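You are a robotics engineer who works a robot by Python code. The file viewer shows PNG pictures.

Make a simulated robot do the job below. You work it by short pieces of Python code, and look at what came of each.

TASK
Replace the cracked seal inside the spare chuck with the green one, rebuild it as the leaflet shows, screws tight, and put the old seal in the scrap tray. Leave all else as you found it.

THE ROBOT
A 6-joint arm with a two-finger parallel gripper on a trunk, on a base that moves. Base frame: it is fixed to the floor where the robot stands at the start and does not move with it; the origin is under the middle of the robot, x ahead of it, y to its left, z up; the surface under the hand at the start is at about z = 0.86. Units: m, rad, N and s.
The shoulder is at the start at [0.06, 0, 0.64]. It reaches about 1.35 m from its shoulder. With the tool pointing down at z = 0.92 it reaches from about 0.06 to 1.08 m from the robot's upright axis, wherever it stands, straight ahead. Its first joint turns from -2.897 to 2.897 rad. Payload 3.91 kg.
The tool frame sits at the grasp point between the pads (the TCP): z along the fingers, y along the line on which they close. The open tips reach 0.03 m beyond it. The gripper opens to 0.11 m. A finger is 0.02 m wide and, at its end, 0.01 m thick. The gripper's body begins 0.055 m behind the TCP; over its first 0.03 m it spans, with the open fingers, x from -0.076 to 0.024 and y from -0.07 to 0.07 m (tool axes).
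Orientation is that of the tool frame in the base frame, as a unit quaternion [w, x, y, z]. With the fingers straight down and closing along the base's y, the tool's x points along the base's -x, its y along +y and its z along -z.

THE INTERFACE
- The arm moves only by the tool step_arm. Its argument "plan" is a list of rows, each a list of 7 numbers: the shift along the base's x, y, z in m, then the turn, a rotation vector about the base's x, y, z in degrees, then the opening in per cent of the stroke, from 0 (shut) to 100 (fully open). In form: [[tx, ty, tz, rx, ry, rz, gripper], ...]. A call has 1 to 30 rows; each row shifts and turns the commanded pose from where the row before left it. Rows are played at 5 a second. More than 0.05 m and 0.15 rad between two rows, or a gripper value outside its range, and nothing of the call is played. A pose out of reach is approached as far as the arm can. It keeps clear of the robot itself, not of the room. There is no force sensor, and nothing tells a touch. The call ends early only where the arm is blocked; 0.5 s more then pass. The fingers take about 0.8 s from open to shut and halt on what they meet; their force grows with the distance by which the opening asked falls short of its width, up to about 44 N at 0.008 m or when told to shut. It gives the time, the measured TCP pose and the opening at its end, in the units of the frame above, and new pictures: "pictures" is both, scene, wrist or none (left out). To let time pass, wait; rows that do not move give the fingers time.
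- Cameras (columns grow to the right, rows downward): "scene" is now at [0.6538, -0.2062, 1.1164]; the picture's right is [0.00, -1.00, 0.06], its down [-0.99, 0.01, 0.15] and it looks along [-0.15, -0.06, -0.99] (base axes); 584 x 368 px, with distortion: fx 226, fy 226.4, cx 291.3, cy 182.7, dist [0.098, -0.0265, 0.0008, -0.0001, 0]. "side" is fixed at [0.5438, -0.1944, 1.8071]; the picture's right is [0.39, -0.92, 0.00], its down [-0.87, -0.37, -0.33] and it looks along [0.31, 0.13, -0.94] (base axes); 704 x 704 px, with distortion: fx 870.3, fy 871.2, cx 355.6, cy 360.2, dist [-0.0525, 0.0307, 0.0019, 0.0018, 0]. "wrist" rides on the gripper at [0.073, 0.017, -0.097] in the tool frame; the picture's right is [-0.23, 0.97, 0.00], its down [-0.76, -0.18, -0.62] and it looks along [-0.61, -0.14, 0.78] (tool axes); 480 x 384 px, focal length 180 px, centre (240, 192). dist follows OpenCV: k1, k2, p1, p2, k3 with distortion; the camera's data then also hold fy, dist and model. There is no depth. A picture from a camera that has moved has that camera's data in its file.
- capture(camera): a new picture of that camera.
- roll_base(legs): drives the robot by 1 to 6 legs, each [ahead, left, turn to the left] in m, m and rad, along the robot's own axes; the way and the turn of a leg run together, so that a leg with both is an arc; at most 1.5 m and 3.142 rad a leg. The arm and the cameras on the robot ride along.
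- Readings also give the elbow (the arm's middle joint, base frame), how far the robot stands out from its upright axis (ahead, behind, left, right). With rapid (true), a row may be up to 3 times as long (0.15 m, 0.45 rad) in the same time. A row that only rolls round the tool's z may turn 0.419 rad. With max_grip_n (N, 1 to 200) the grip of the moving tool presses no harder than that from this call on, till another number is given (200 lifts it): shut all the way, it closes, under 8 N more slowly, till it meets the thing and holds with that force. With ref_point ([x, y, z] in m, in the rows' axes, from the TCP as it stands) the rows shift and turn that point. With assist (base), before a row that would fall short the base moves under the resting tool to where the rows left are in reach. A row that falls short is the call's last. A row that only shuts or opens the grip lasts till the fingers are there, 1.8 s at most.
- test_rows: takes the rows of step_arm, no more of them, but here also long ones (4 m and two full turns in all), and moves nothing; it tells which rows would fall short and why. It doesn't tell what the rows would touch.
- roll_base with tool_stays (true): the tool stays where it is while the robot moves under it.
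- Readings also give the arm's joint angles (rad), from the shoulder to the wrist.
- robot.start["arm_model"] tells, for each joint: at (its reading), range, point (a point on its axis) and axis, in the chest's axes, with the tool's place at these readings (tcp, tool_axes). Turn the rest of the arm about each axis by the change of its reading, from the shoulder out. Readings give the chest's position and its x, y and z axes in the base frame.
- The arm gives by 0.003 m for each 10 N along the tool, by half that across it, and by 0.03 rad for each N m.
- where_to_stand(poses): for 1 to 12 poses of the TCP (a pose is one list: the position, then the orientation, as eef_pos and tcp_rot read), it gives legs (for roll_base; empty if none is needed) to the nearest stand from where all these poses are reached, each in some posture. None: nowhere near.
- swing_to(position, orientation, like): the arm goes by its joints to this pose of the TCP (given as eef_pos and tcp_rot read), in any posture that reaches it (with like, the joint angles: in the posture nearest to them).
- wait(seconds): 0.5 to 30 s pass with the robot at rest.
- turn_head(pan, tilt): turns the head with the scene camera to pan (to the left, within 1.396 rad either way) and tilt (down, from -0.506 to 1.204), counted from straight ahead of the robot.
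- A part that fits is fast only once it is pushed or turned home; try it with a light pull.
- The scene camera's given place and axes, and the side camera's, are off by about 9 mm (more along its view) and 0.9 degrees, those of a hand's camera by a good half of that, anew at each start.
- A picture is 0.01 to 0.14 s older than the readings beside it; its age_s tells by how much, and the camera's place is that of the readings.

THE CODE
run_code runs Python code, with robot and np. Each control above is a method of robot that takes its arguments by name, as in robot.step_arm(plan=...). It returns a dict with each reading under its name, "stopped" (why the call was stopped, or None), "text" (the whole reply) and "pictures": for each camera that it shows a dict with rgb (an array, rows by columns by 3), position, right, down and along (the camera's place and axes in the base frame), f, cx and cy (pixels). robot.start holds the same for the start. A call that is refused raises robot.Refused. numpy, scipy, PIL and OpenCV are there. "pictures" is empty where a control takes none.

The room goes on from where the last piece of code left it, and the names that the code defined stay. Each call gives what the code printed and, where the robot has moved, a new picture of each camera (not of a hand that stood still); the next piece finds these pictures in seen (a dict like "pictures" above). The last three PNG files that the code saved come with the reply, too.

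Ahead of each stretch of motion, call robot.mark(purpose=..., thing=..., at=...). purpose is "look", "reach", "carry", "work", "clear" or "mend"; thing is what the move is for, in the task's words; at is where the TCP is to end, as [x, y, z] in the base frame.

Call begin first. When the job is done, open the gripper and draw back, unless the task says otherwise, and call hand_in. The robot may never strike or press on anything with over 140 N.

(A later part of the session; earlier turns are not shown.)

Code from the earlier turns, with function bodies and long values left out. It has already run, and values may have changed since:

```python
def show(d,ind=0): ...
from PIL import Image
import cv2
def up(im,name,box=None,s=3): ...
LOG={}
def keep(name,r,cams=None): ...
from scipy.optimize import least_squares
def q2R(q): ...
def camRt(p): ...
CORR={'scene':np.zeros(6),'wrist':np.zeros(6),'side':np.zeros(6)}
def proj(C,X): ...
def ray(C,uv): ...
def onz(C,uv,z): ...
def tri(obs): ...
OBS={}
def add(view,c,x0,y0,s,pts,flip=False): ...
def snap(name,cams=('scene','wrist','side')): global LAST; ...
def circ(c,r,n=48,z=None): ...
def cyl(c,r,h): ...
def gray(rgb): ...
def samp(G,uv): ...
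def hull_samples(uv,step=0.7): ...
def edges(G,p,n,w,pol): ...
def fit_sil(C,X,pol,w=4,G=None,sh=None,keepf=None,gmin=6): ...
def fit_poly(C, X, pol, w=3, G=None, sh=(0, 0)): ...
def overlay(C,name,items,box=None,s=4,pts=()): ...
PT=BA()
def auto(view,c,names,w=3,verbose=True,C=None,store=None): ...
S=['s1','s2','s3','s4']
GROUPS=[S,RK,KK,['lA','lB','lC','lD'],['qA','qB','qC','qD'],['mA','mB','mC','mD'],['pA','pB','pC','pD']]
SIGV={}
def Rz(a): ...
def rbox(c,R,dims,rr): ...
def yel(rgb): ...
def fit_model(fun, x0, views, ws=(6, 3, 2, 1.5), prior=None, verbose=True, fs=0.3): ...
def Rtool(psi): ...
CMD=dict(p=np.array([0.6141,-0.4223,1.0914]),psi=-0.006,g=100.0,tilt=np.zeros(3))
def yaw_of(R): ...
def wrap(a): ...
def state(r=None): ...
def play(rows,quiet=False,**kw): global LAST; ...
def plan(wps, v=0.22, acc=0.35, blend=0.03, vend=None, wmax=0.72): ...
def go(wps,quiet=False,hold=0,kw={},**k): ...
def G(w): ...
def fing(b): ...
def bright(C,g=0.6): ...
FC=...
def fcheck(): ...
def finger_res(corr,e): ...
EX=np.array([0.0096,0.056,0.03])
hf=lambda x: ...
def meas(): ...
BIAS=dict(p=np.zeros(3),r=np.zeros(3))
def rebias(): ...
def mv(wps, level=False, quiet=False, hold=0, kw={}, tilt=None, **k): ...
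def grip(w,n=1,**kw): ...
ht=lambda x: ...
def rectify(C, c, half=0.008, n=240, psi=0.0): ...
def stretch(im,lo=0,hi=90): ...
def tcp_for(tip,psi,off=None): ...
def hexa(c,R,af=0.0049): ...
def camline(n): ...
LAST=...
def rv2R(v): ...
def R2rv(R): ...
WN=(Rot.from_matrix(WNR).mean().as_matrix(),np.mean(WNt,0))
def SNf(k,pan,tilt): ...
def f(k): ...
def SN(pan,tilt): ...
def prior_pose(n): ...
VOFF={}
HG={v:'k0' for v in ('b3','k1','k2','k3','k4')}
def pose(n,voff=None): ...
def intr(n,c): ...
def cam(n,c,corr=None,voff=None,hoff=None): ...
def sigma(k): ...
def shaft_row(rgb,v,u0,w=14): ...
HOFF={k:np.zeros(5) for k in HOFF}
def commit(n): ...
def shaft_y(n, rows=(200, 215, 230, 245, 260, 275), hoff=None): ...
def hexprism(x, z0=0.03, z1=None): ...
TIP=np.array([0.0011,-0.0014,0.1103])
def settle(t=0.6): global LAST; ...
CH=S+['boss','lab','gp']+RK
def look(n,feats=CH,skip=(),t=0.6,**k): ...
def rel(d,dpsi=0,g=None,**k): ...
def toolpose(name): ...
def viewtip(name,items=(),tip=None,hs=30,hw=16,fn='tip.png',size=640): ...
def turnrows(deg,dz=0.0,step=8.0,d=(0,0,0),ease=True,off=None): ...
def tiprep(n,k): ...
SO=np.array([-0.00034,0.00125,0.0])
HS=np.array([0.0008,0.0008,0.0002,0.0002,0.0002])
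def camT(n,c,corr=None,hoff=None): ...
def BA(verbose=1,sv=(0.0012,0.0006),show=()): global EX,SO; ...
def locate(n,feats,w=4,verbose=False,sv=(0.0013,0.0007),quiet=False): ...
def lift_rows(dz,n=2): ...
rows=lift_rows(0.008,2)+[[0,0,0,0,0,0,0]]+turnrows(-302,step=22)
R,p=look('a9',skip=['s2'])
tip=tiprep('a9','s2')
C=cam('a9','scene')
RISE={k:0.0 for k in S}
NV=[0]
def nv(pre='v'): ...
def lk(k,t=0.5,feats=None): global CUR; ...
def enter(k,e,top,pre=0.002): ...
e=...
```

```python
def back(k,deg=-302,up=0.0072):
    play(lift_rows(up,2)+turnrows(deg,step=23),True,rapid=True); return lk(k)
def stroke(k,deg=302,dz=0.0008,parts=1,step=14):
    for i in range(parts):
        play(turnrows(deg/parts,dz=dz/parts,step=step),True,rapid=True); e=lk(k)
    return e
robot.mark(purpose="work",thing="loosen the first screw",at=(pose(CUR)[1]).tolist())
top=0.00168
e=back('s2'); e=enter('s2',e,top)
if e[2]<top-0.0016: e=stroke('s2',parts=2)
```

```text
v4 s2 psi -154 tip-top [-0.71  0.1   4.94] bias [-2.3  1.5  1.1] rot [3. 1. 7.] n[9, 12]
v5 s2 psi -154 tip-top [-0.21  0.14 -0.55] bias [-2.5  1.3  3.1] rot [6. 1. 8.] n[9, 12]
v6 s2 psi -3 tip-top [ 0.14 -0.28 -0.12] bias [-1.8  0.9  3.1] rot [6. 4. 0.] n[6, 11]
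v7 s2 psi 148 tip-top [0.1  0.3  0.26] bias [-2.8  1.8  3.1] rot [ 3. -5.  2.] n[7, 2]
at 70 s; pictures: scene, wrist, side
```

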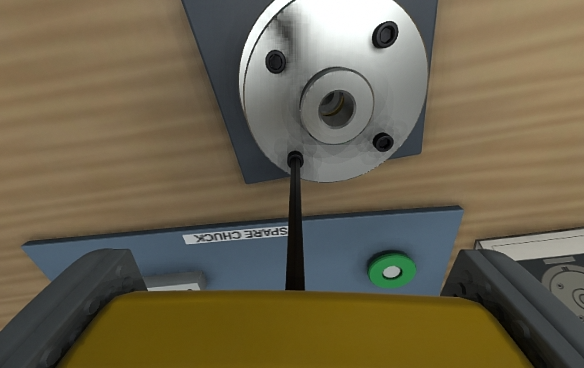

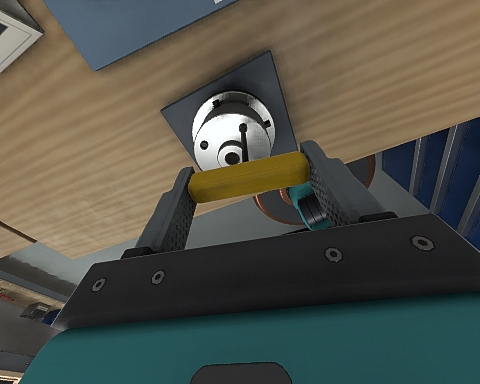

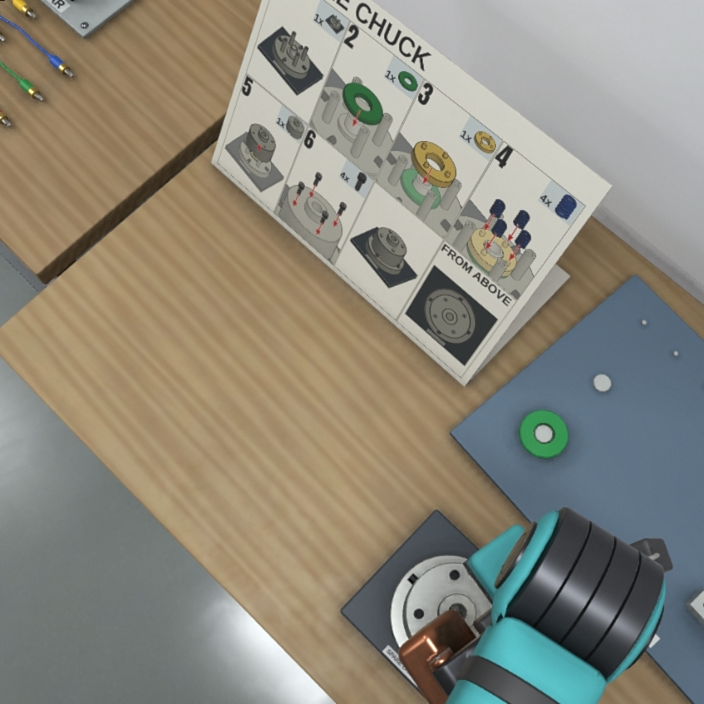

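```python
robot.mark(purpose="work",thing="loosen the first screw",at=(pose(CUR)[1]).tolist())
top=0.00247
e=back('s2',up=0.0066); e=enter('s2',e,top)
if e[2]<top-0.0016: e=stroke('s2',parts=2)
```

```text
v8 s2 psi -154 tip-top [ 0.27 -0.36  3.67] bias [-2.2  1.5 -0.1] rot [-0. -1.  8.] n[9, 12]
v9 s2 psi -154 tip-top [-0.35  0.09  0.36] bias [-3.   1.3  2. ] rot [ 2. -5. -1.] n[9, 12]
v10 s2 psi -3 tip-top [ 0.14 -0.26  0.66] bias [-2.   1.5  1.9] rot [-2.  0.  6.] n[6, 11]
v11 s2 psi 148 tip-top [0.07 0.3  1.24] bias [-2.5  1.4  2.1] rot [ 3. -4.  4.] n[8, 2]
at 83 s; pictures: scene, wrist, side
```

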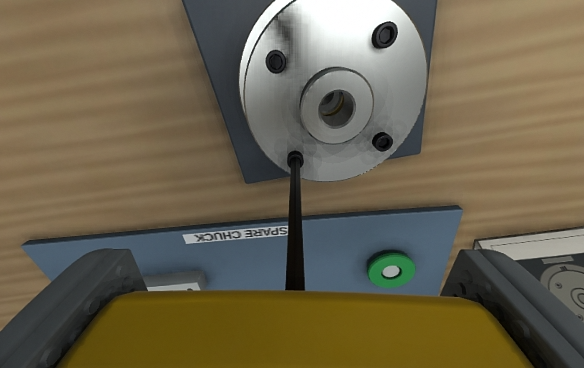

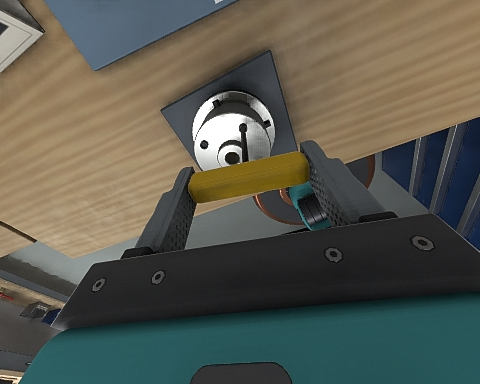

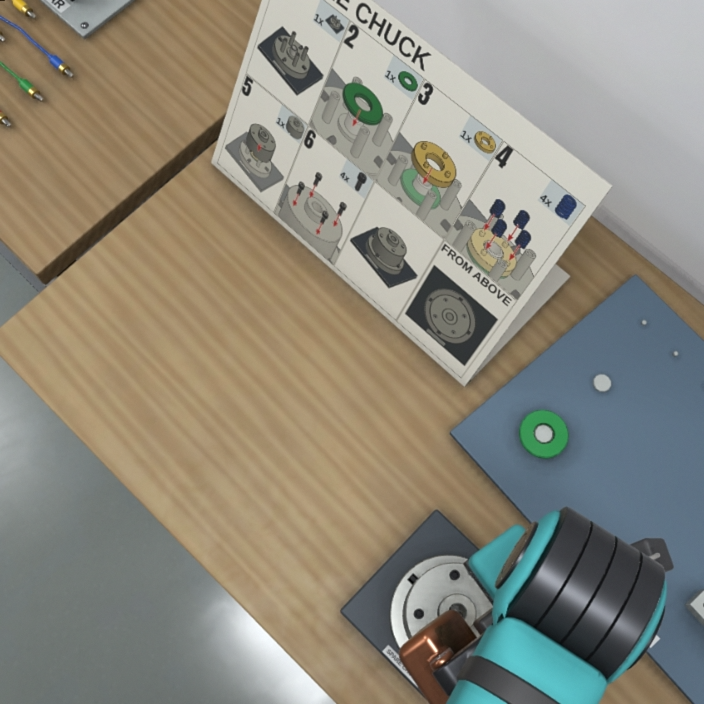

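```python
robot.mark(purpose="work",thing="loosen the first screw",at=(pose(CUR)[1]).tolist())
top=0.0034
e=back('s2',up=0.007); e=enter('s2',e,top)
if e[2]<top-0.0016: e=stroke('s2',parts=2)
R,p=pose(CUR); viewtip(CUR,[circ(PT['s2']+[0,0,e[2]+.0022],.005,24),circ(PT['s2']-[0,0,.006],.0033,24)])
```

```text
v12 s2 psi -154 tip-top [-0.57  0.21  5.17] bias [-2.9  1.6 -1. ] rot [ 0. -2.  5.] n[9, 12]
v13 s2 psi -154 tip-top [-0.23  0.15  1.07] bias [-2.8  1.7  0.9] rot [1. 1. 5.] n[9, 12]
v14 s2 psi -3 tip-top [ 0.1  -0.31  1.51] bias [-3.2  1.6  0.9] rot [-2. -6.  4.] n[6, 11]
v15 s2 psi 148 tip-top [0.17 0.37 1.94] bias [-2.6  2.   0.9] rot [ 1. -1.  4.] n[8, 2]
at 95 s; pictures: scene, wrist, side, tip.png
```

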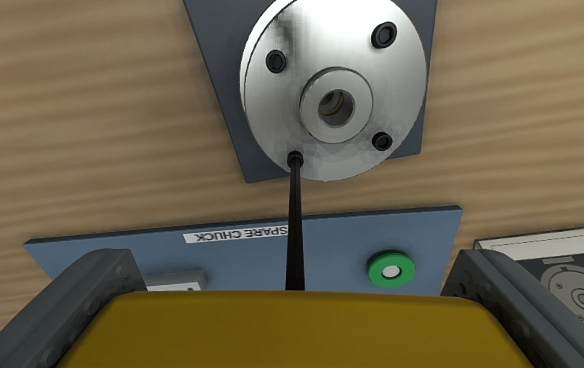

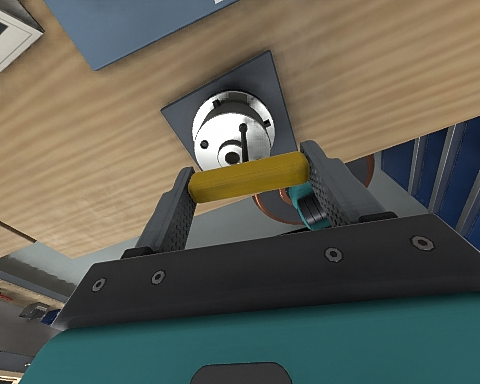

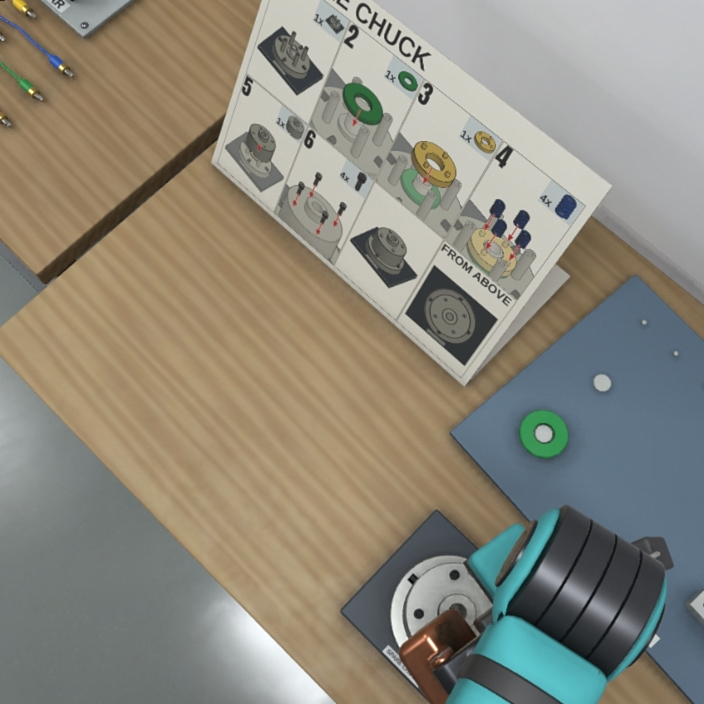

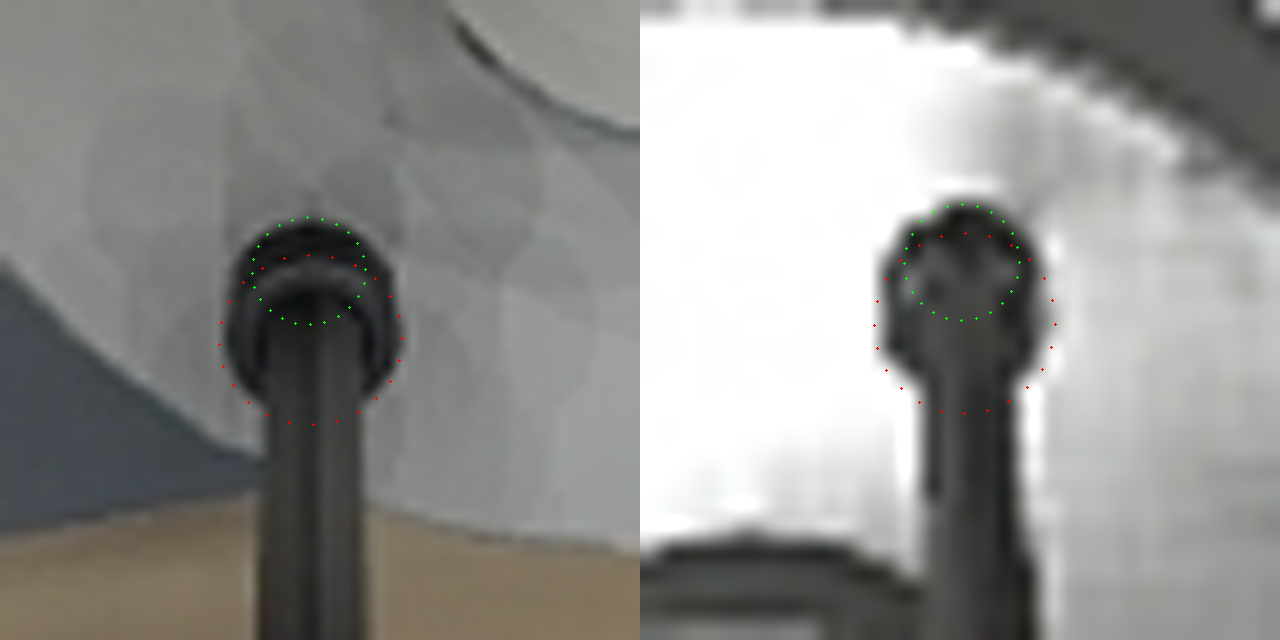

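```python
def play(rows,quiet=False,**kw):
    global LAST
    A=np.array(rows,float); c=np.round(np.cumsum(A[:,:3],0),4); A[:,:3]=np.round(np.diff(np.vstack([np.zeros(3),c]),axis=0),4)
    c=np.round(np.cumsum(A[:,3:6],0),2); A[:,3:6]=np.round(np.diff(np.vstack([np.zeros(3),c]),axis=0),2)
    nch=int(np.ceil(len(A)/30))
    for a in np.array_split(A,nch):
        r=robot.step_arm(plan=a.tolist(),**kw); LAST=r
        CMD['p']=CMD['p']+a[:,:3].sum(0); CMD['psi']+=np.radians(a[:,5].sum()); CMD['g']=a[-1,6]; CMD['tilt']=CMD['tilt']+np.radians(a[:,3:6].sum(0))*[1,1,0]
        if r['stopped'] or 'short' in r['text'] or 'blocked' in r['text']:
            print('!!',r['text']); raise RuntimeError('stopped')
    if not quiet: print(state())
    return r
robot.mark(purpose="work",thing="loosen the first screw",at=(pose(CUR)[1]).tolist())
for i in range(2):
    top=e[2]+0.0022
    e=back('s2',up=0.0075); e0=enter('s2',e,top)
    if e0[2]>top-0.0016: print('not in'); break
    e=stroke('s2',dz=0,parts=2)
    if e[2]-e0[2]<0.00055: print('no more rise'); break
```

```text
v16 s2 psi -154 tip-top [0.15 0.73 7.51] bias [-2.   1.9 -1. ] rot [5. 5. 9.] n[9, 12]
v17 s2 psi -154 tip-top [-0.1   0.51  1.79] bias [-2.1  2.6  0.9] rot [2. 5. 1.] n[9, 12]
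v18 s2 psi -3 tip-top [-0.15 -0.21  1.84] bias [-3.3  2.   0.9] rot [ 1. -6.  3.] n[6, 11]
v19 s2 psi 148 tip-top [0.07 0.02 1.94] bias [-2.4  1.7  1. ] rot [5. 0. 0.] n[7, 2]
no more rise
at 108 s; pictures: scene, wrist, side
```

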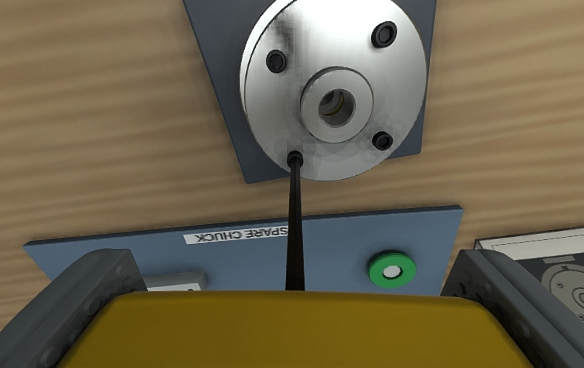

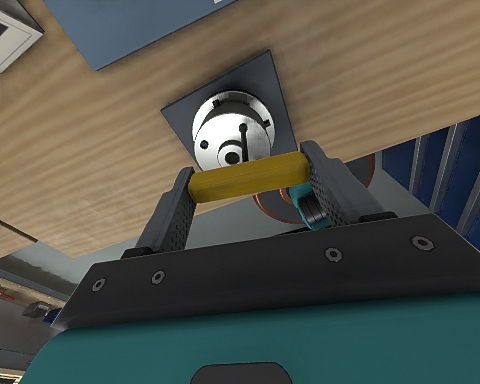

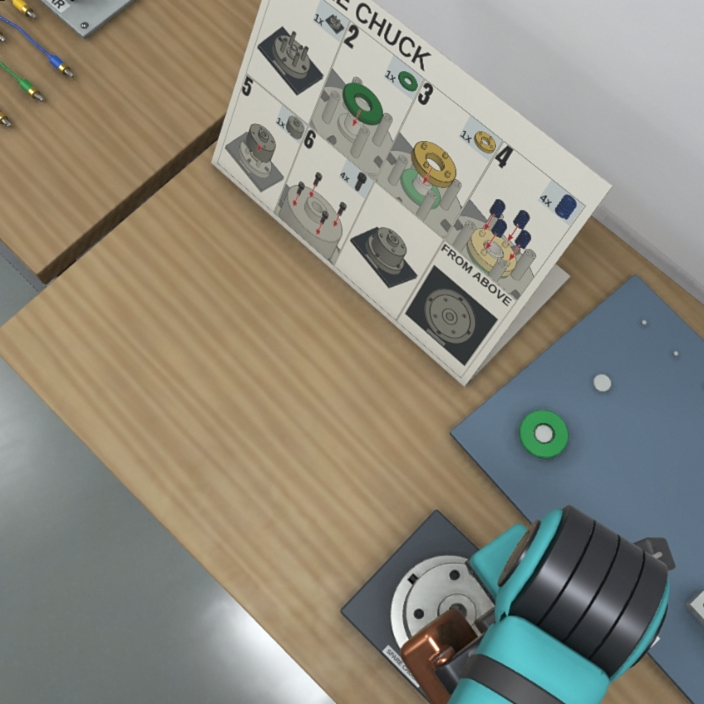

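```python
RISE['s2']=0.004; PT0={k:PT[k].copy() for k in PT}
DEAD={'s2'}
def lk(k,t=0.5,feats=None):
    n=nv(); settle(t) if t else None
    snap(n,('scene','wrist')); R,p=locate(n,[f for f in (CH+['slab'] if feats is None else feats) if f!=k and f not in DEAD],quiet=True)
    BIAS['p']=p-CMD['p']; BIAS['r']=R2rv(R@Rtool(CMD['psi']).T)
    e=p+R@TIP-PT0[k]; ns=[sum((n,c) in d for d in LOG[n]['st'].values()) for c in('scene','wrist')]
    print('%s %s psi %.0f tip-top %s bias %s rot %s n%s'%(n,k,np.degrees(CMD['psi']),np.round(e*1000,2),np.round(BIAS['p']*1000,1),np.round(BIAS['r']*1000),ns))
    global CUR; CUR=n
    return e
FB=np.array([-0.0024,0.0017,-0.0005])   # free-air bias near the chuck
def goto_screw(k,deg,top=0.0,zc=0.964,hover=0.004):
    psi=np.radians(deg); tgt=tcp_for(PT0[k]+[0,0,top+hover],psi)-FB; zt=zc+TIP[2]-FB[2]
    robot.mark(purpose="reach",thing="next screw with the key",at=(tgt+FB).tolist())
    p0=CMD['p'].copy(); dz=zt-p0[2]
    rows=[[0,0,dz*f,0,0,0,0] for f in (0.2,0.35,0.3)]
    d=deg-np.degrees(CMD['psi']); n=max(8,int(np.ceil(abs(d)/23))+1); w=np.r_[.5,np.ones(n-2),.5]; w/=w.sum()
    s=np.diff(0.5-0.5*np.cos(np.linspace(0,np.pi,n+1)))
    for i in range(n): rows.append([*( (tgt-p0)[:2]*s[i]),dz*0.15 if i==0 else 0,0,0,d*w[i],0])
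    dz=tgt[2]-zt
    rows+=[[0,0,dz*f,0,0,0,0] for f in (0.4,0.4,0.2)]
    play(rows,True,rapid=True); return lk(k)
e=goto_screw('s4',-141)
R,p=pose(CUR); viewtip(CUR,[circ(PT0['s4'],.005,24),hexa(p+R@TIP,R)])
PT['s2']=PT0['s2']+[0,0,0.004]
print(auto(CUR,'scene',['s2'],store={}),auto(CUR,'wrist',['s2'],store={}))
```

```text
v20 s4 psi -141 tip-top [-0.25  0.16  2.2 ] bias [-2.4  2.  -2.3] rot [-1.  3.  7.] n[9, 12]
v20 scene s2 [-0.18 -0.23 -0.15] dr mm -0.09 0.13 0.89 
v20 wrist s2 [ 0.08 -0.06 -0.14] dr mm -0.17 0.07 1.0 
{'s2': array([162.57004247, 124.67982692])} {'s2': array([307.73766479, 131.06816219])}
at 113 s; pictures: scene, wrist, side, tip.png
```

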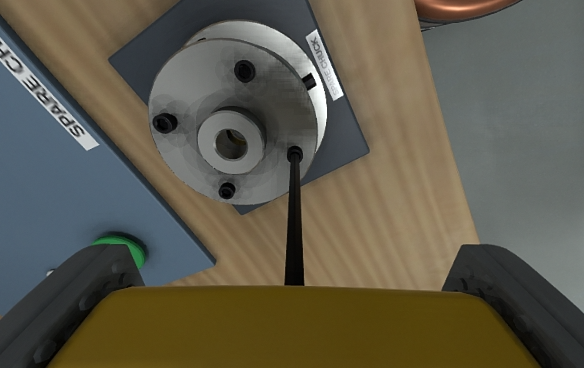

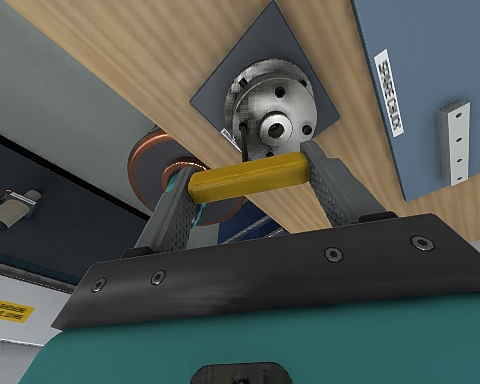

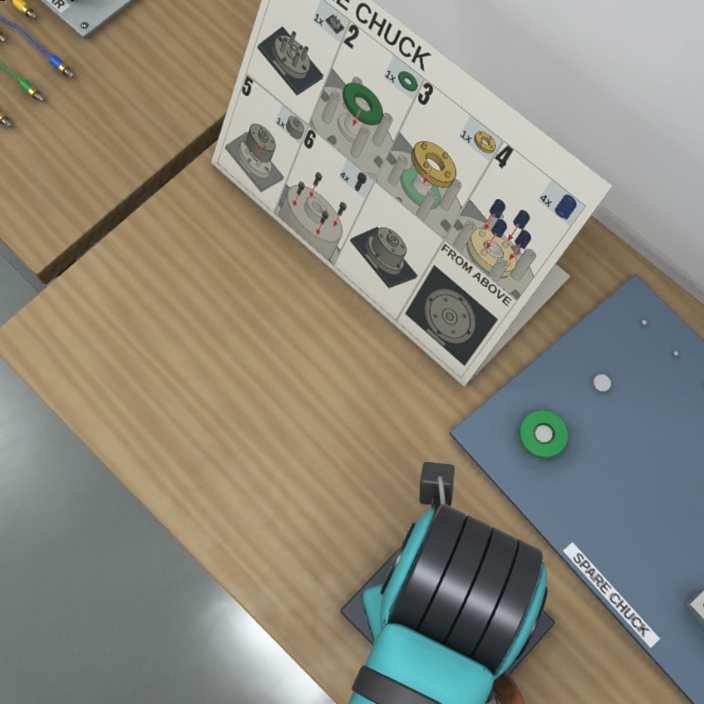

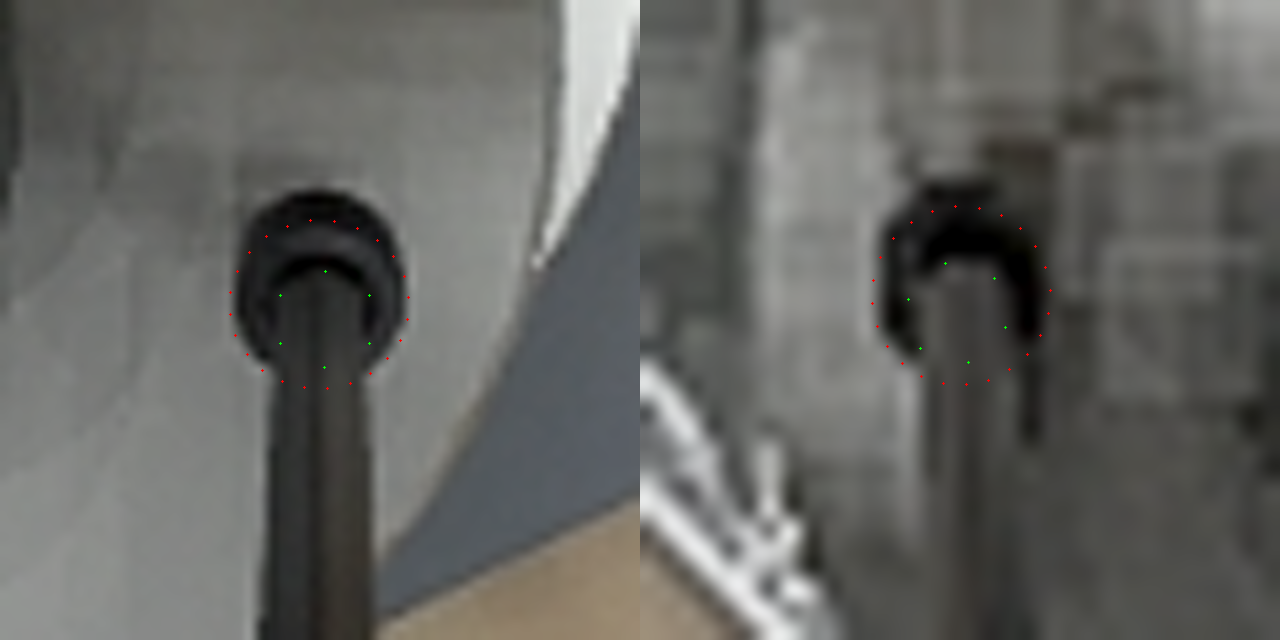

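```python
DEAD=set()
def enter_rows(e,top,pre=0.002):
    d=np.array([-e[0],-e[1],top-0.0022-pre-e[2]]); lat=d*[1,1,0]; dz=d*[0,0,1]
    return [[*(lat+dz*.2),0,0,0,0],[*(dz*.45),0,0,0,0],[*(dz*.35),0,0,0,0],[0]*7]
def loosen(k,e,end=156.0):
    top=0.0
    for i in range(6):
        if np.hypot(e[0],e[1])>0.0013:
            rel([-e[0],-e[1],0],v=0.02,quiet=True); e=lk(k)
        deg=end-np.degrees(CMD['psi']); exp=min(0.004,top+deg/360*0.001)
        robot.mark(purpose="work",thing="loosen screw",at=tcp_for(PT0[k]+[0,0,exp-0.0022],np.radians(end)).tolist())
        rows=enter_rows(e,top)+turnrows(deg,dz=(exp-top)*.6,step=9 if False else 15)
        play(rows,True,rapid=True); e=lk(k); top=e[2]+0.00215
        if abs(top-exp)>0.0004: print('unexpected height',top,exp); return e,False
        if i>=4 and top>0.0038: break
        e=back(k,up=0.0078)
    PT[k]=PT0[k]+[0,0,0.004]; RISE[k]=0.004
    return e,True
e,ok=loosen('s4',e)
```

```text
v21 s4 psi 156 tip-top [ 0.09  0.37 -1.54] bias [-2.4  2.6 -0.1] rot [-4.  1. 12.] n[10, 4]
v22 s4 psi -146 tip-top [-0.58  0.91  4.95] bias [-3.   2.6 -1.4] rot [ 1.  1. 10.] n[10, 12]
v23 s4 psi 156 tip-top [ 0.07  0.39 -0.65] bias [-3.1  2.7  1. ] rot [ 4. -0.  4.] n[10, 4]
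v24 s4 psi -146 tip-top [-1.33 -0.95  4.4 ] bias [-4.   1.8 -1.8] rot [-0.  4.  6.] n[10, 12]
v25 s4 psi -146 tip-top [-0.02  0.37  5.23] bias [-4.   2.1 -0.9] rot [-0.  3.  7.] n[10, 12]
v26 s4 psi 156 tip-top [0.12 0.45 0.15] bias [-3.8  2.9  1.4] rot [-3.  5.  6.] n[10, 3]
v27 s4 psi -146 tip-top [-0.59  1.33  4.75] bias [-3.4  2.5 -1.9] rot [ 8. 14.  8.] n[10, 10]
v28 s4 psi -146 tip-top [-0.58  1.31  4.85] bias [-4.   2.8 -1.8] rot [17. 14.  9.] n[10, 9]
v29 s4 psi 156 tip-top [0.98 1.14 4.67] bias [-3.7  3.7  4.3] rot [19.  8.  7.] n[10, 4]
unexpected height 0.006823591896631524 0.0031428769068460732
at 154 s; pictures: scene, wrist, side
```

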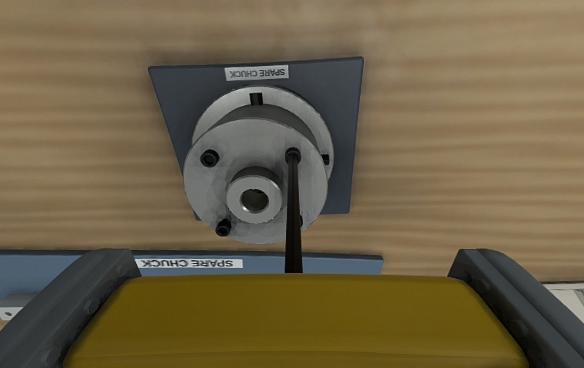

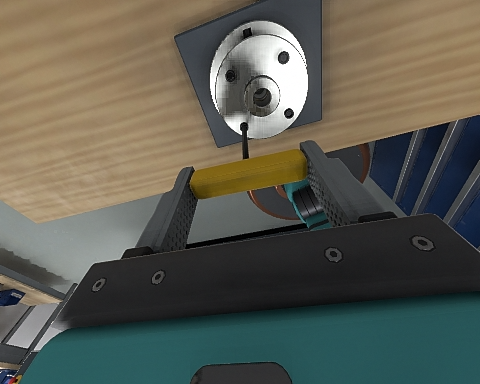

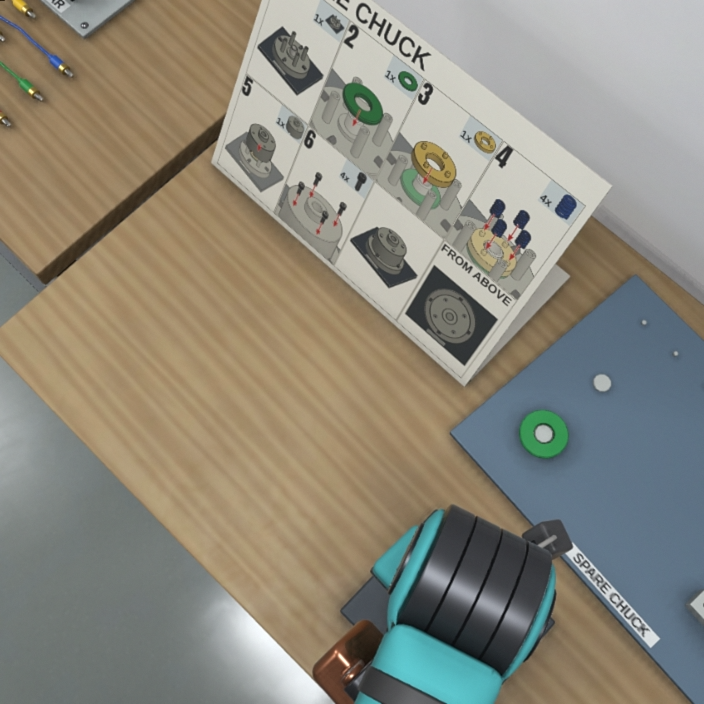

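```python
def handle_edge(n):
    out=[]
    for c,xs in (('scene',(-.025,.025)),('wrist',(-.025,.025))):
        C=camT(n,c); Gy=yel(C['rgb']); sx=-1 if c=='scene' else 1
        X=np.array([[sx*0.0075,y,0.0175] for y in (-.026,-.024,-.022,.022,.024,.026)]); p=proj(C,X); nn=proj(C,X+[0,0,.001])-p; sc=np.linalg.norm(nn,axis=1); nn/=sc[:,None]
        off,g=edges(Gy,p,nn,20 if c=='scene' else 6,-1); out+=[(off/sc)[:3].mean(),(off/sc)[3:].mean()]
    return np.round(out,2)
for n in ['k4','a3','a8','v3','v11','v19','v20','v21','v22','v23','v24','v25','v26','v27','v28','v29']: print(n,handle_edge(n),LOG[n]['open'])
ims=[]
for n in ('v25','v26','v27','v28','v29'):
    R,p=pose(n); row=[]
    for c,h in (('scene',20),('wrist',11)):
        C=cam(n,c); u=np.round(proj(C,p+R@TIP)); row.append(cv2.resize(overlay(bright(C,.7),None,[hexa(p+R@TIP,R),circ(PT0['s4']+[0,0,.0023],.005,24)],(u[0]-h,u[1]-h,u[0]+h,u[1]+h),320/(2*h)),(320,320)))
    ims.append(np.vstack(row))
Image.fromarray(np.hstack(ims)).save('a.png')
```

```text
k4 [1.17 1.96 4.65 4.78] 0.0791
a3 [0.89 1.98 5.   4.88] 0.0791
a8 [1.34 2.07 4.56 5.1 ] 0.0791
v3 [1.35 2.06 4.52 5.08] 0.0791
v11 [1.35 2.02 4.64 5.04] 0.0791
v19 [1.36 2.01 4.69 5.02] 0.079
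v20 [1.22 2.78 4.62 4.9 ] 0.079
v21 [1.28 2.02 4.59 4.75] 0.079
v22 [1.19 2.02 4.79 5.09] 0.079
v23 [1.29 1.99 4.54 4.79] 0.079
v24 [1.13 2.01 5.14 4.9 ] 0.079
v25 [1.16 2.   5.12 5.12] 0.079
v26 [1.33 2.01 4.61 4.78] 0.079
v27 [2.69 3.01 8.04 8.27] 0.0789
v28 [1.7  3.24 8.05 8.27] 0.0789
v29 [3.75 3.75 8.05 8.27] 0.0789
at 154 s; pictures: a.png
```

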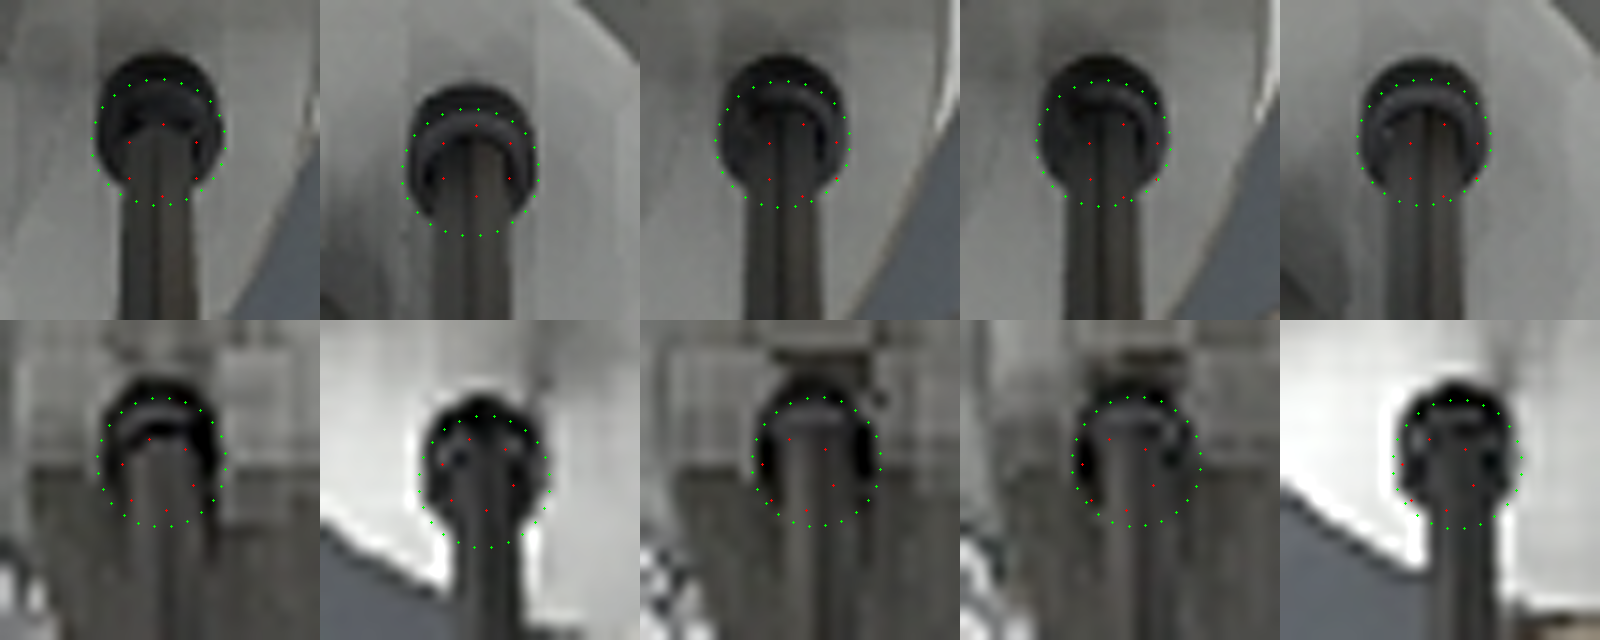

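```python
def fit_handle(n,x0):
    vs=[]
    for c in ('scene','wrist'):
        C=camT(n,c); vs.append((C,yel(C['rgb']),-1,(lambda p,nn,j:p[:,1]<360)))
    f=lambda x:[rbox(x[:3],rv2R(x[3:6]),[0.0186,0.0805,0.019],0.0055)]
    return fit_model(f,x0,vs,ws=(8,4,2,1.5),prior=lambda x:np.array([x[4]/.02,x[3]/.1]))
h26=fit_handle('v26',[0,0,.0105,0,0,0]); h29=fit_handle('v29',[0,0,.0145,0,0,0])
print(np.round((h29-h26)*1000,2))
for n in ('v26','v27','v28','v29'):
    R,p=pose(n); print(n,np.round(shaft_y(n)*1000,1)[:,1:].tolist(),'screw in tool',np.round(R.T@(PT0['s4']+[0,0,0.0023-0.0022]-p)*1000,2))
```

```text
fit [ 0.0012 -0.0002  0.0114  0.0038  0.0013  0.0046] med res 0.11 n 237 [35, 200]
fit [ 0.0008 -0.0002  0.0161 -0.0135 -0.0005 -0.0134] med res 0.13 n 235 [33, 200]
[ -0.35  -0.02   4.66 -17.35  -1.72 -17.93]
v26 [[-0.5, 65.3], [-0.4, 55.2], [-0.3, 39.9], [-0.1, 34.0], [-0.1, 29.0]] screw in tool [  1.17  -0.94 110.36]
v27 [[0.1, 63.4], [0.1, 53.5], [0.1, 45.4], [0.1, 38.6], [0.1, 32.8]] screw in tool [8.7000e-01 1.0000e-01 1.1493e+02]
v28 [[0.1, 63.4], [0.1, 53.5], [0.1, 45.4], [0.1, 38.6], [0.1, 32.9], [-0.8, 28.0]] screw in tool [8.5000e-01 1.1000e-01 1.1502e+02]
v29 [[0.1, 65.3], [-0.3, 55.2], [0.1, 46.8], [0.1, 39.9], [0.1, 34.0]] screw in tool [7.3000e-01 1.0000e-01 1.1486e+02]
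at 154 s; pictures: none, as the robot has not moved
```

```python
TIP=np.array([0.0008,0.0001,0.1150]); HREF=h29.copy()
import io,contextlib
def slip(n):
    with contextlib.redirect_stdout(io.StringIO()): h=fit_handle(n,HREF)
    return h[2]-HREF[2]
class Mishap(Exception): pass
def lk(k,t=0.5,feats=None,quiet=False):
    n=nv(); settle(t) if t else None
    snap(n,('scene','wrist')); R,p=locate(n,[f for f in (CH+['slab'] if feats is None else feats) if f!=k and f not in DEAD],quiet=True)
    BIAS['p']=p-CMD['p']; BIAS['r']=R2rv(R@Rtool(CMD['psi']).T)
    e=p+R@TIP-PT0[k]; sl=slip(n)
    if not quiet: print('%s %s psi %.0f tip %s bias %s rot %s slip %.1f'%(n,k,np.degrees(CMD['psi']),np.round(e*1000,1),np.round(BIAS['p']*1000,1),np.round(BIAS['r']*1000),sl*1000))
    global CUR; CUR=n
    if abs(sl)>0.0009: raise Mishap('key slipped %.4f'%sl)
    return e
def liftout(k,e,sign=1,clear=0.003):
    # e: tip at the socket floor. ease the flanks, then lift until the tip is clear of the head
    top=e[2]+0.00215; pre=max(0.0,BIAS['p'][2]-FB[2]); up=pre+0.00215+clear
    play([[0,0,pre*.5,0,0,-2.0*sign,0]]+[[0,0,(up-pre*.5)*f,0,0,0,0] for f in (.3,.4,.3)],True)
    e=lk(k,t=0.5,quiet=True)
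    if e[2]<top+0.0008: print('liftout',e,top); raise Mishap('key not clear')
    FB[:]=BIAS['p']
    return e,top
def wind(k,deg,e):
    play(turnrows(deg,step=23,d=(-e[0],-e[1],0)),True,rapid=True); return lk(k)
def loosen(k,e,top=0.0,end=156.0,nmax=6):
    for i in range(nmax):
        if np.hypot(e[0],e[1])>0.0015:
            rel([-e[0],-e[1],0],v=0.02,quiet=True); e=lk(k)
        deg=end-np.degrees(CMD['psi']); exp=min(0.004,top+deg/360*0.001); last=top+deg/360*0.001>0.00398
        robot.mark(purpose="work",thing="loosen screw",at=tcp_for(PT0[k]+[0,0,exp-0.0022],np.radians(end)).tolist())
        play(enter_rows(e,top,0.0016)+turnrows(deg,dz=(exp-top)*.8,step=15),True,rapid=True); e=lk(k); top=e[2]+0.00215
        if abs(top-exp)>0.0004: raise Mishap('unexpected height %.4f %.4f'%(top,exp))
        top=exp
        e,_=liftout(k,e)
        if last: break
        e=wind(k,-300,e)
    PT[k]=PT0[k]+[0,0,0.004]; RISE[k]=0.004
    return e
FB[:]=[-0.0036,0.0024,-0.0016]
e=lk('s4',t=0)
robot.mark(purpose="work",thing="reset the key in the screw",at=(pose(CUR)[1]+[0,0,0.005]).tolist())
e,top=liftout('s4',e); print(e,top,FB)
R,p=pose(CUR); viewtip(CUR,[circ(PT0['s4']+[0,0,top],.005,24),hexa(p+R@TIP,R)])
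```

```text
v30 s4 psi 156 tip [ 0.1 -0.  -0. ] bias [-3.7  3.7  4.3] rot [19.  8.  8.] slip 0.3
[ 0.00288721 -0.00450799  0.00524242] 0.0021095546750383868 [-0.00217509  0.00177419 -0.00144147]
at 156 s; pictures: scene, wrist, side, tip.png
```

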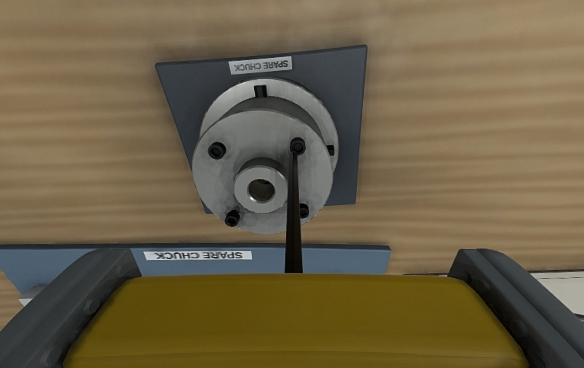

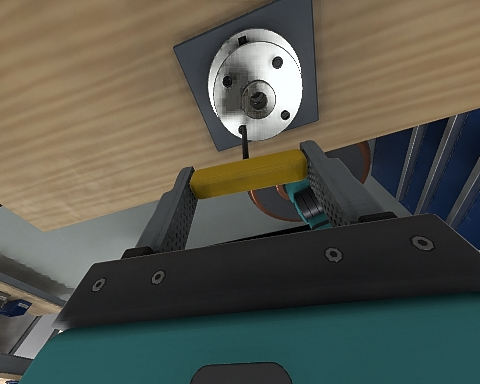

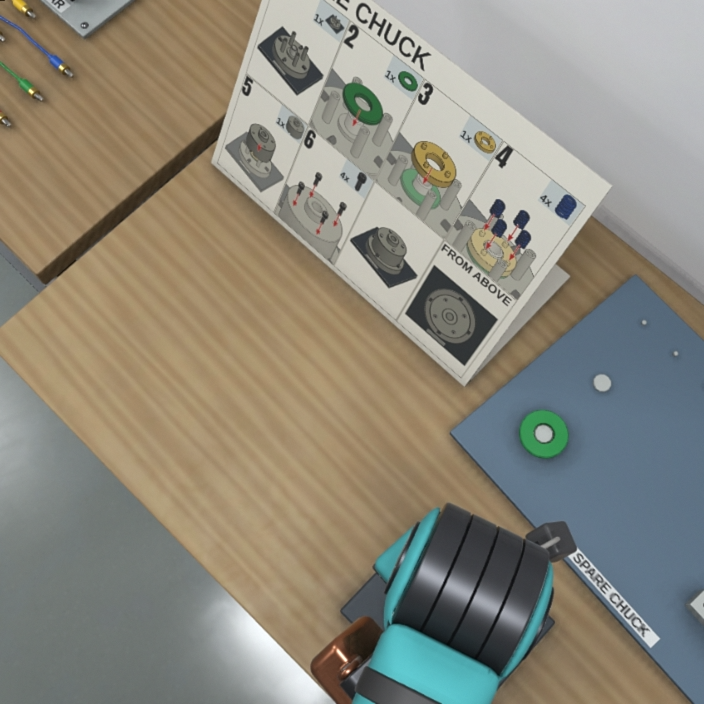

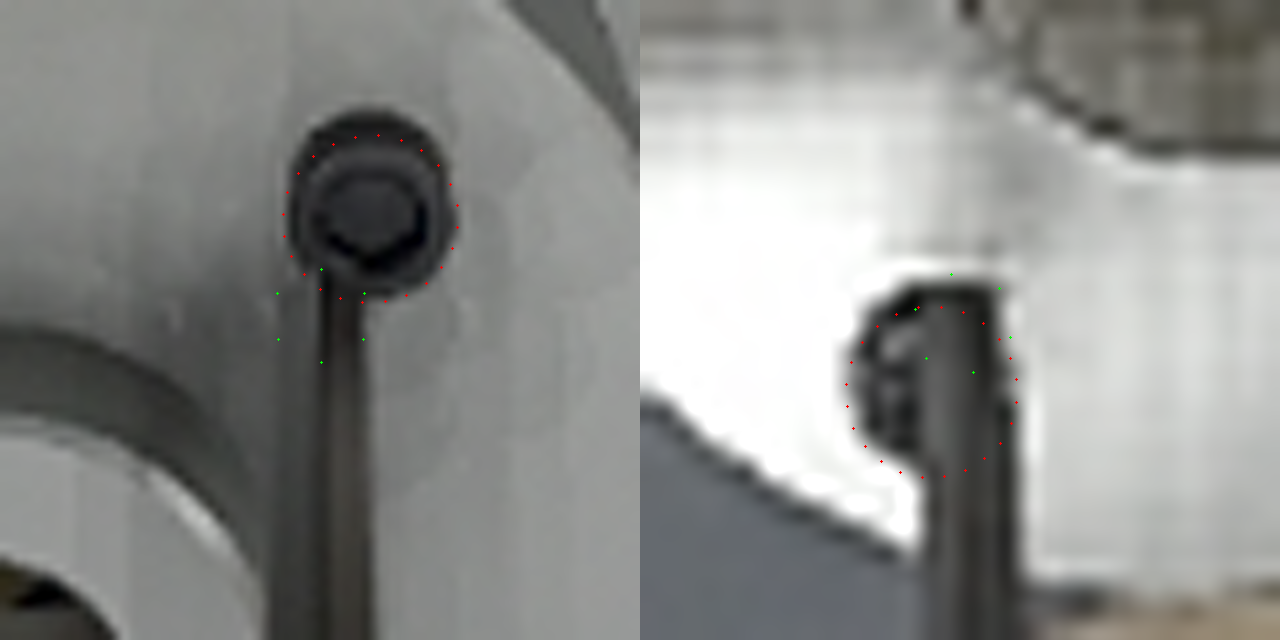

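```python
def loosen(k,e,top=0.0,end=156.0,nmax=7):
    for i in range(nmax):
        if np.hypot(e[0],e[1])>0.0015:
            rel([-e[0],-e[1],0],v=0.02,quiet=True); e=lk(k)
        deg=end-np.degrees(CMD['psi']); raw=top+(deg-2)/360*0.001; exp=min(0.004,raw); last=raw>0.00409
        robot.mark(purpose="work",thing="loosen screw",at=tcp_for(PT0[k]+[0,0,exp-0.0022],np.radians(end)).tolist())
        play(enter_rows(e,top,0.0016)+turnrows(deg,dz=(exp-top)*.8,step=15),True,rapid=True); e=lk(k); top=e[2]+0.00215
        if abs(top-exp)>0.0004: raise Mishap('unexpected height %.4f %.4f'%(top,exp))
        top=exp
        e,_=liftout(k,e)
        if last: break
        e=wind(k,-min(300,60*np.ceil(((0.004-raw)*360000+45)/60)),e)
    PT[k]=PT0[k]+[0,0,0.004]; RISE[k]=0.004
    return e
robot.mark(purpose="work",thing="reset the key in the screw",at=(pose(CUR)[1]+[-0.003,0.0045,0]).tolist())
e=wind('s4',-301,e)
e=loosen('s4',e,top=0.00215)
```

```text
v32 s4 psi -147 tip [-0.6  1.   5.4] bias [-1.9  2.3 -1.3] rot [2. 4. 9.] slip 0.2
v33 s4 psi 156 tip [ 0.1 -0.   0.9] bias [-2.7  2.3  0.6] rot [ 1. -4.  6.] slip 0.2
v35 s4 psi -146 tip [-0.8  0.6  5.5] bias [-2.7  1.6 -2. ] rot [ 2. -1.  8.] slip 0.8
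v36 s4 psi 156 tip [-0.5  0.1  1.3] bias [-3.3  1.9 -0.5] rot [ 0. -2.  5.] slip 0.5
v38 s4 psi 34 tip [-0.9 -0.2  6.7] bias [-2.7  1.2 -1.6] rot [ 2.  2. 10.] slip 0.8
v39 s4 psi 156 tip [-0.1  0.6  1.4] bias [-3.1  2.1 -0.4] rot [-2. -1.  1.] slip 0.4
Traceback (most recent call last):
  File "code50", line 18, in <module>
    e=loosen('s4',e,top=0.00215)
  File "code50", line 9, in loosen
    if abs(top-exp)>0.0004: raise Mishap('unexpected height %.4f %.4f'%(top,exp))
                            ^^^^^^^^^^^^^^^^^^^^^^^^^^^^^^^^^^^^^^^^^^^^^^^^^^^^^
Mishap: unexpected height 0.0036 0.0040
at 187 s; pictures: scene, wrist, side
```

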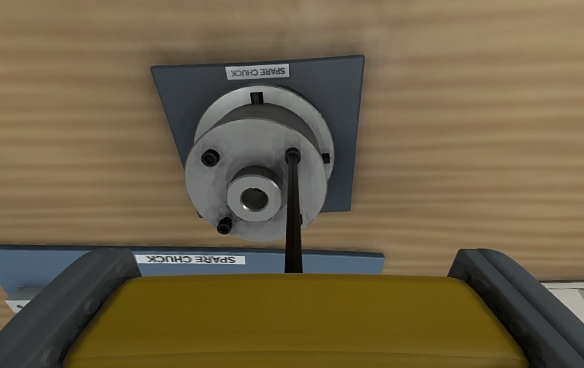

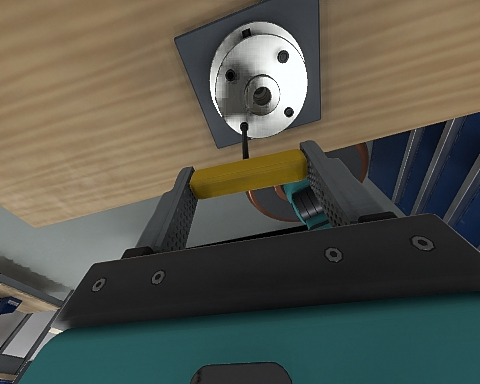

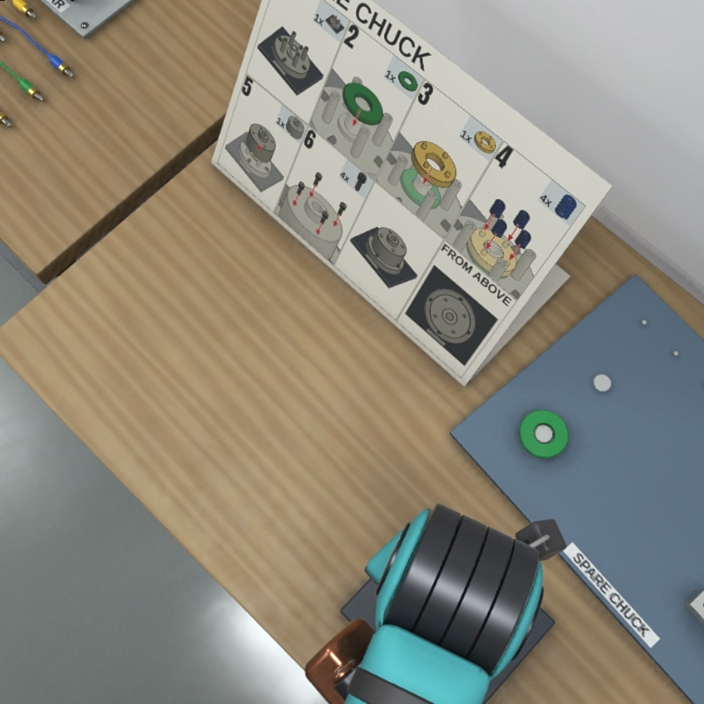

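```python
TIP=np.array([0.0008,0.0001,0.1147]); HREF[2]+=0.0004
e[2]+=0.0003
robot.mark(purpose="clear",thing="key out of the second screw",at=(pose(CUR)[1]+[0,0,0.006]).tolist())
e,_=liftout('s4',e); PT['s4']=PT0['s4']+[0,0,0.004]; RISE['s4']=0.004
def goto_screw(k,deg,top=0.0,zc=0.963,hover=0.0035):
    psi=np.radians(deg); tgt=tcp_for(PT0[k]+[0,0,top+hover],psi)-FB; zt=zc+TIP[2]-FB[2]
    robot.mark(purpose="reach",thing="next screw with the key",at=(tgt+FB).tolist())
    p0=CMD['p'].copy(); up=zt-p0[2]; dn=tgt[2]-zt
    d=deg-np.degrees(CMD['psi']); n=max(12,int(np.ceil(abs(d)/23))+1); w=np.r_[.5,np.ones(n-2),.5]; w/=w.sum()
    s=np.r_[0,0,np.diff(0.5-0.5*np.cos(np.linspace(0,np.pi,n-3))),0,0]; z=np.zeros(n); z[:3]=up*np.array([.4,.45,.15]); z[-3:]=dn*np.array([.15,.5,.35])
    play([[*((tgt-p0)[:2]*s[i]),z[i],0,0,d*w[i],0] for i in range(n)],True,rapid=True); return lk(k)
e=goto_screw('s1',-142)
R,p=pose(CUR); viewtip(CUR,[circ(PT0['s1'],.005,24),hexa(p+R@TIP,R)])
for k in ('s2','s4'):
    o=[(cam(CUR,c),auto(CUR,c,[k],store={},verbose=False).get(k)) for c in ('scene','wrist')]
    if all(u is not None for C,u in o): print(k,np.round((tri(o)[0]-PT0[k])*1000,2))
```

```text
liftout [0.00012898 0.00153758 0.00768875] 0.007847612234017691
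Traceback (most recent call last):
  File "code51", line 5, in <module>
    e,_=liftout('s4',e); PT['s4']=PT0['s4']+[0,0,0.004]; RISE['s4']=0.004
        ~~~~~~~^^^^^^^^
  File "code49", line 22, in liftout
    if e[2]<top+0.0008: print('liftout',e,top); raise Mishap('key not clear')
                                                ^^^^^^^^^^^^^^^^^^^^^^^^^^^^^
Mishap: key not clear
at 188 s; pictures: scene, wrist, side
```

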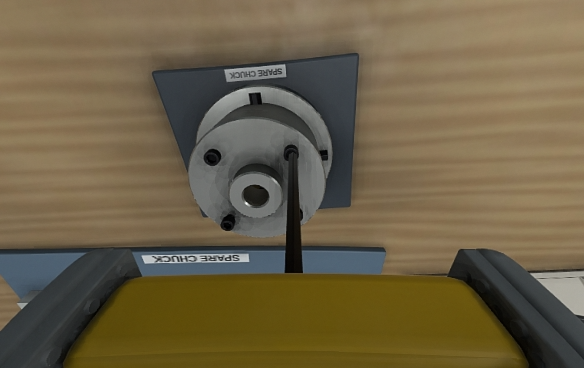

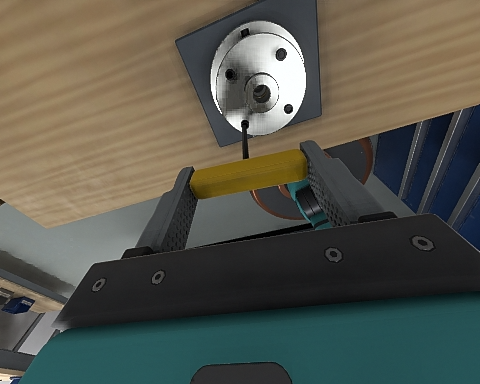

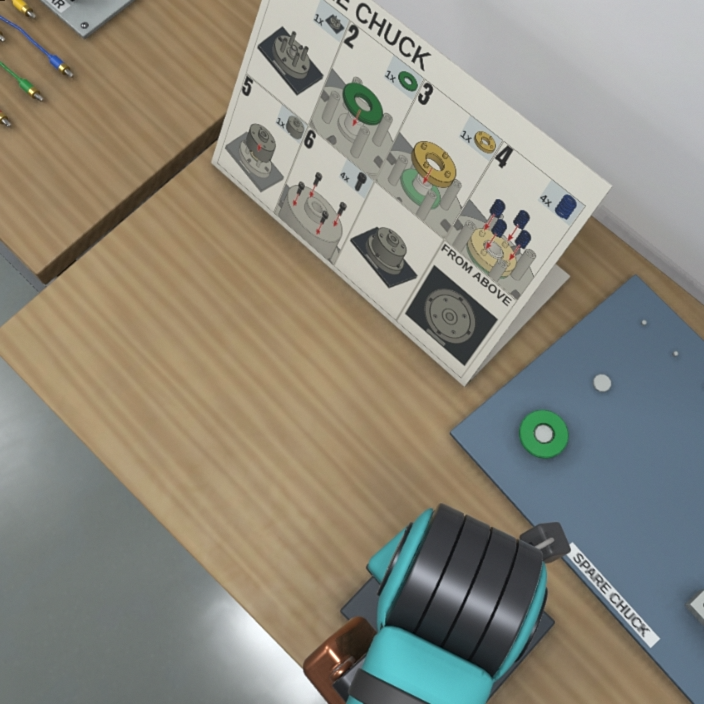

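```python
PT['s4']=PT0['s4']+[0,0,0.004]; RISE['s4']=0.004; FB[:]=BIAS['p']
R,p=pose(CUR); viewtip(CUR,[circ(PT['s4'],.005,24),hexa(p+R@TIP,R)],fn='a.png')
def goto_screw(k,deg,top=0.0,zc=0.963,hover=0.0035):
    psi=np.radians(deg); tgt=tcp_for(PT0[k]+[0,0,top+hover],psi)-FB; zt=zc+TIP[2]-FB[2]
    robot.mark(purpose="reach",thing="next screw with the key",at=(tgt+FB).tolist())
    p0=CMD['p'].copy(); up=zt-p0[2]; dn=tgt[2]-zt
    d=deg-np.degrees(CMD['psi']); n=max(12,int(np.ceil(abs(d)/23))+1); w=np.r_[.5,np.ones(n-2),.5]; w/=w.sum()
    s=np.r_[0,0,np.diff(0.5-0.5*np.cos(np.linspace(0,np.pi,n-3))),0,0]; z=np.zeros(n); z[:3]=up*np.array([.4,.45,.15]); z[-3:]=dn*np.array([.15,.5,.35])
    play([[*((tgt-p0)[:2]*s[i]),z[i],0,0,d*w[i],0] for i in range(n)],True,rapid=True); return lk(k)
f=fit_sil(cam(CUR,'scene'),cyl(PT['s4'],.0049,.006),1,3); print(f)
if abs(f[0][1])<1.3:
    e=goto_screw('s1',-142)
    R,p=pose(CUR); viewtip(CUR,[circ(PT0['s1'],.005,24),hexa(p+R@TIP,R)])
    for k in ('s2','s4'):
        o=[(cam(CUR,c),auto(CUR,c,[k],store={},verbose=False).get(k)) for c in ('scene','wrist')]
        if all(u is not None for C,u in o): print(k,np.round((tri(o)[0]-PT0[k])*1000,2))
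```

```text
(array([ 0.57853491, -0.20258717, -0.26989029]), 0.11172356016363783, 0.8181818181818182)
v41 s1 psi -142 tip [-0.1 -0.3  3.1] bias [-3.   1.8 -1.2] rot [2. 2. 8.] slip -0.0
s4 [-0.01  0.31  3.43]
at 192 s; pictures: scene, wrist, side, a.png, tip.png
```

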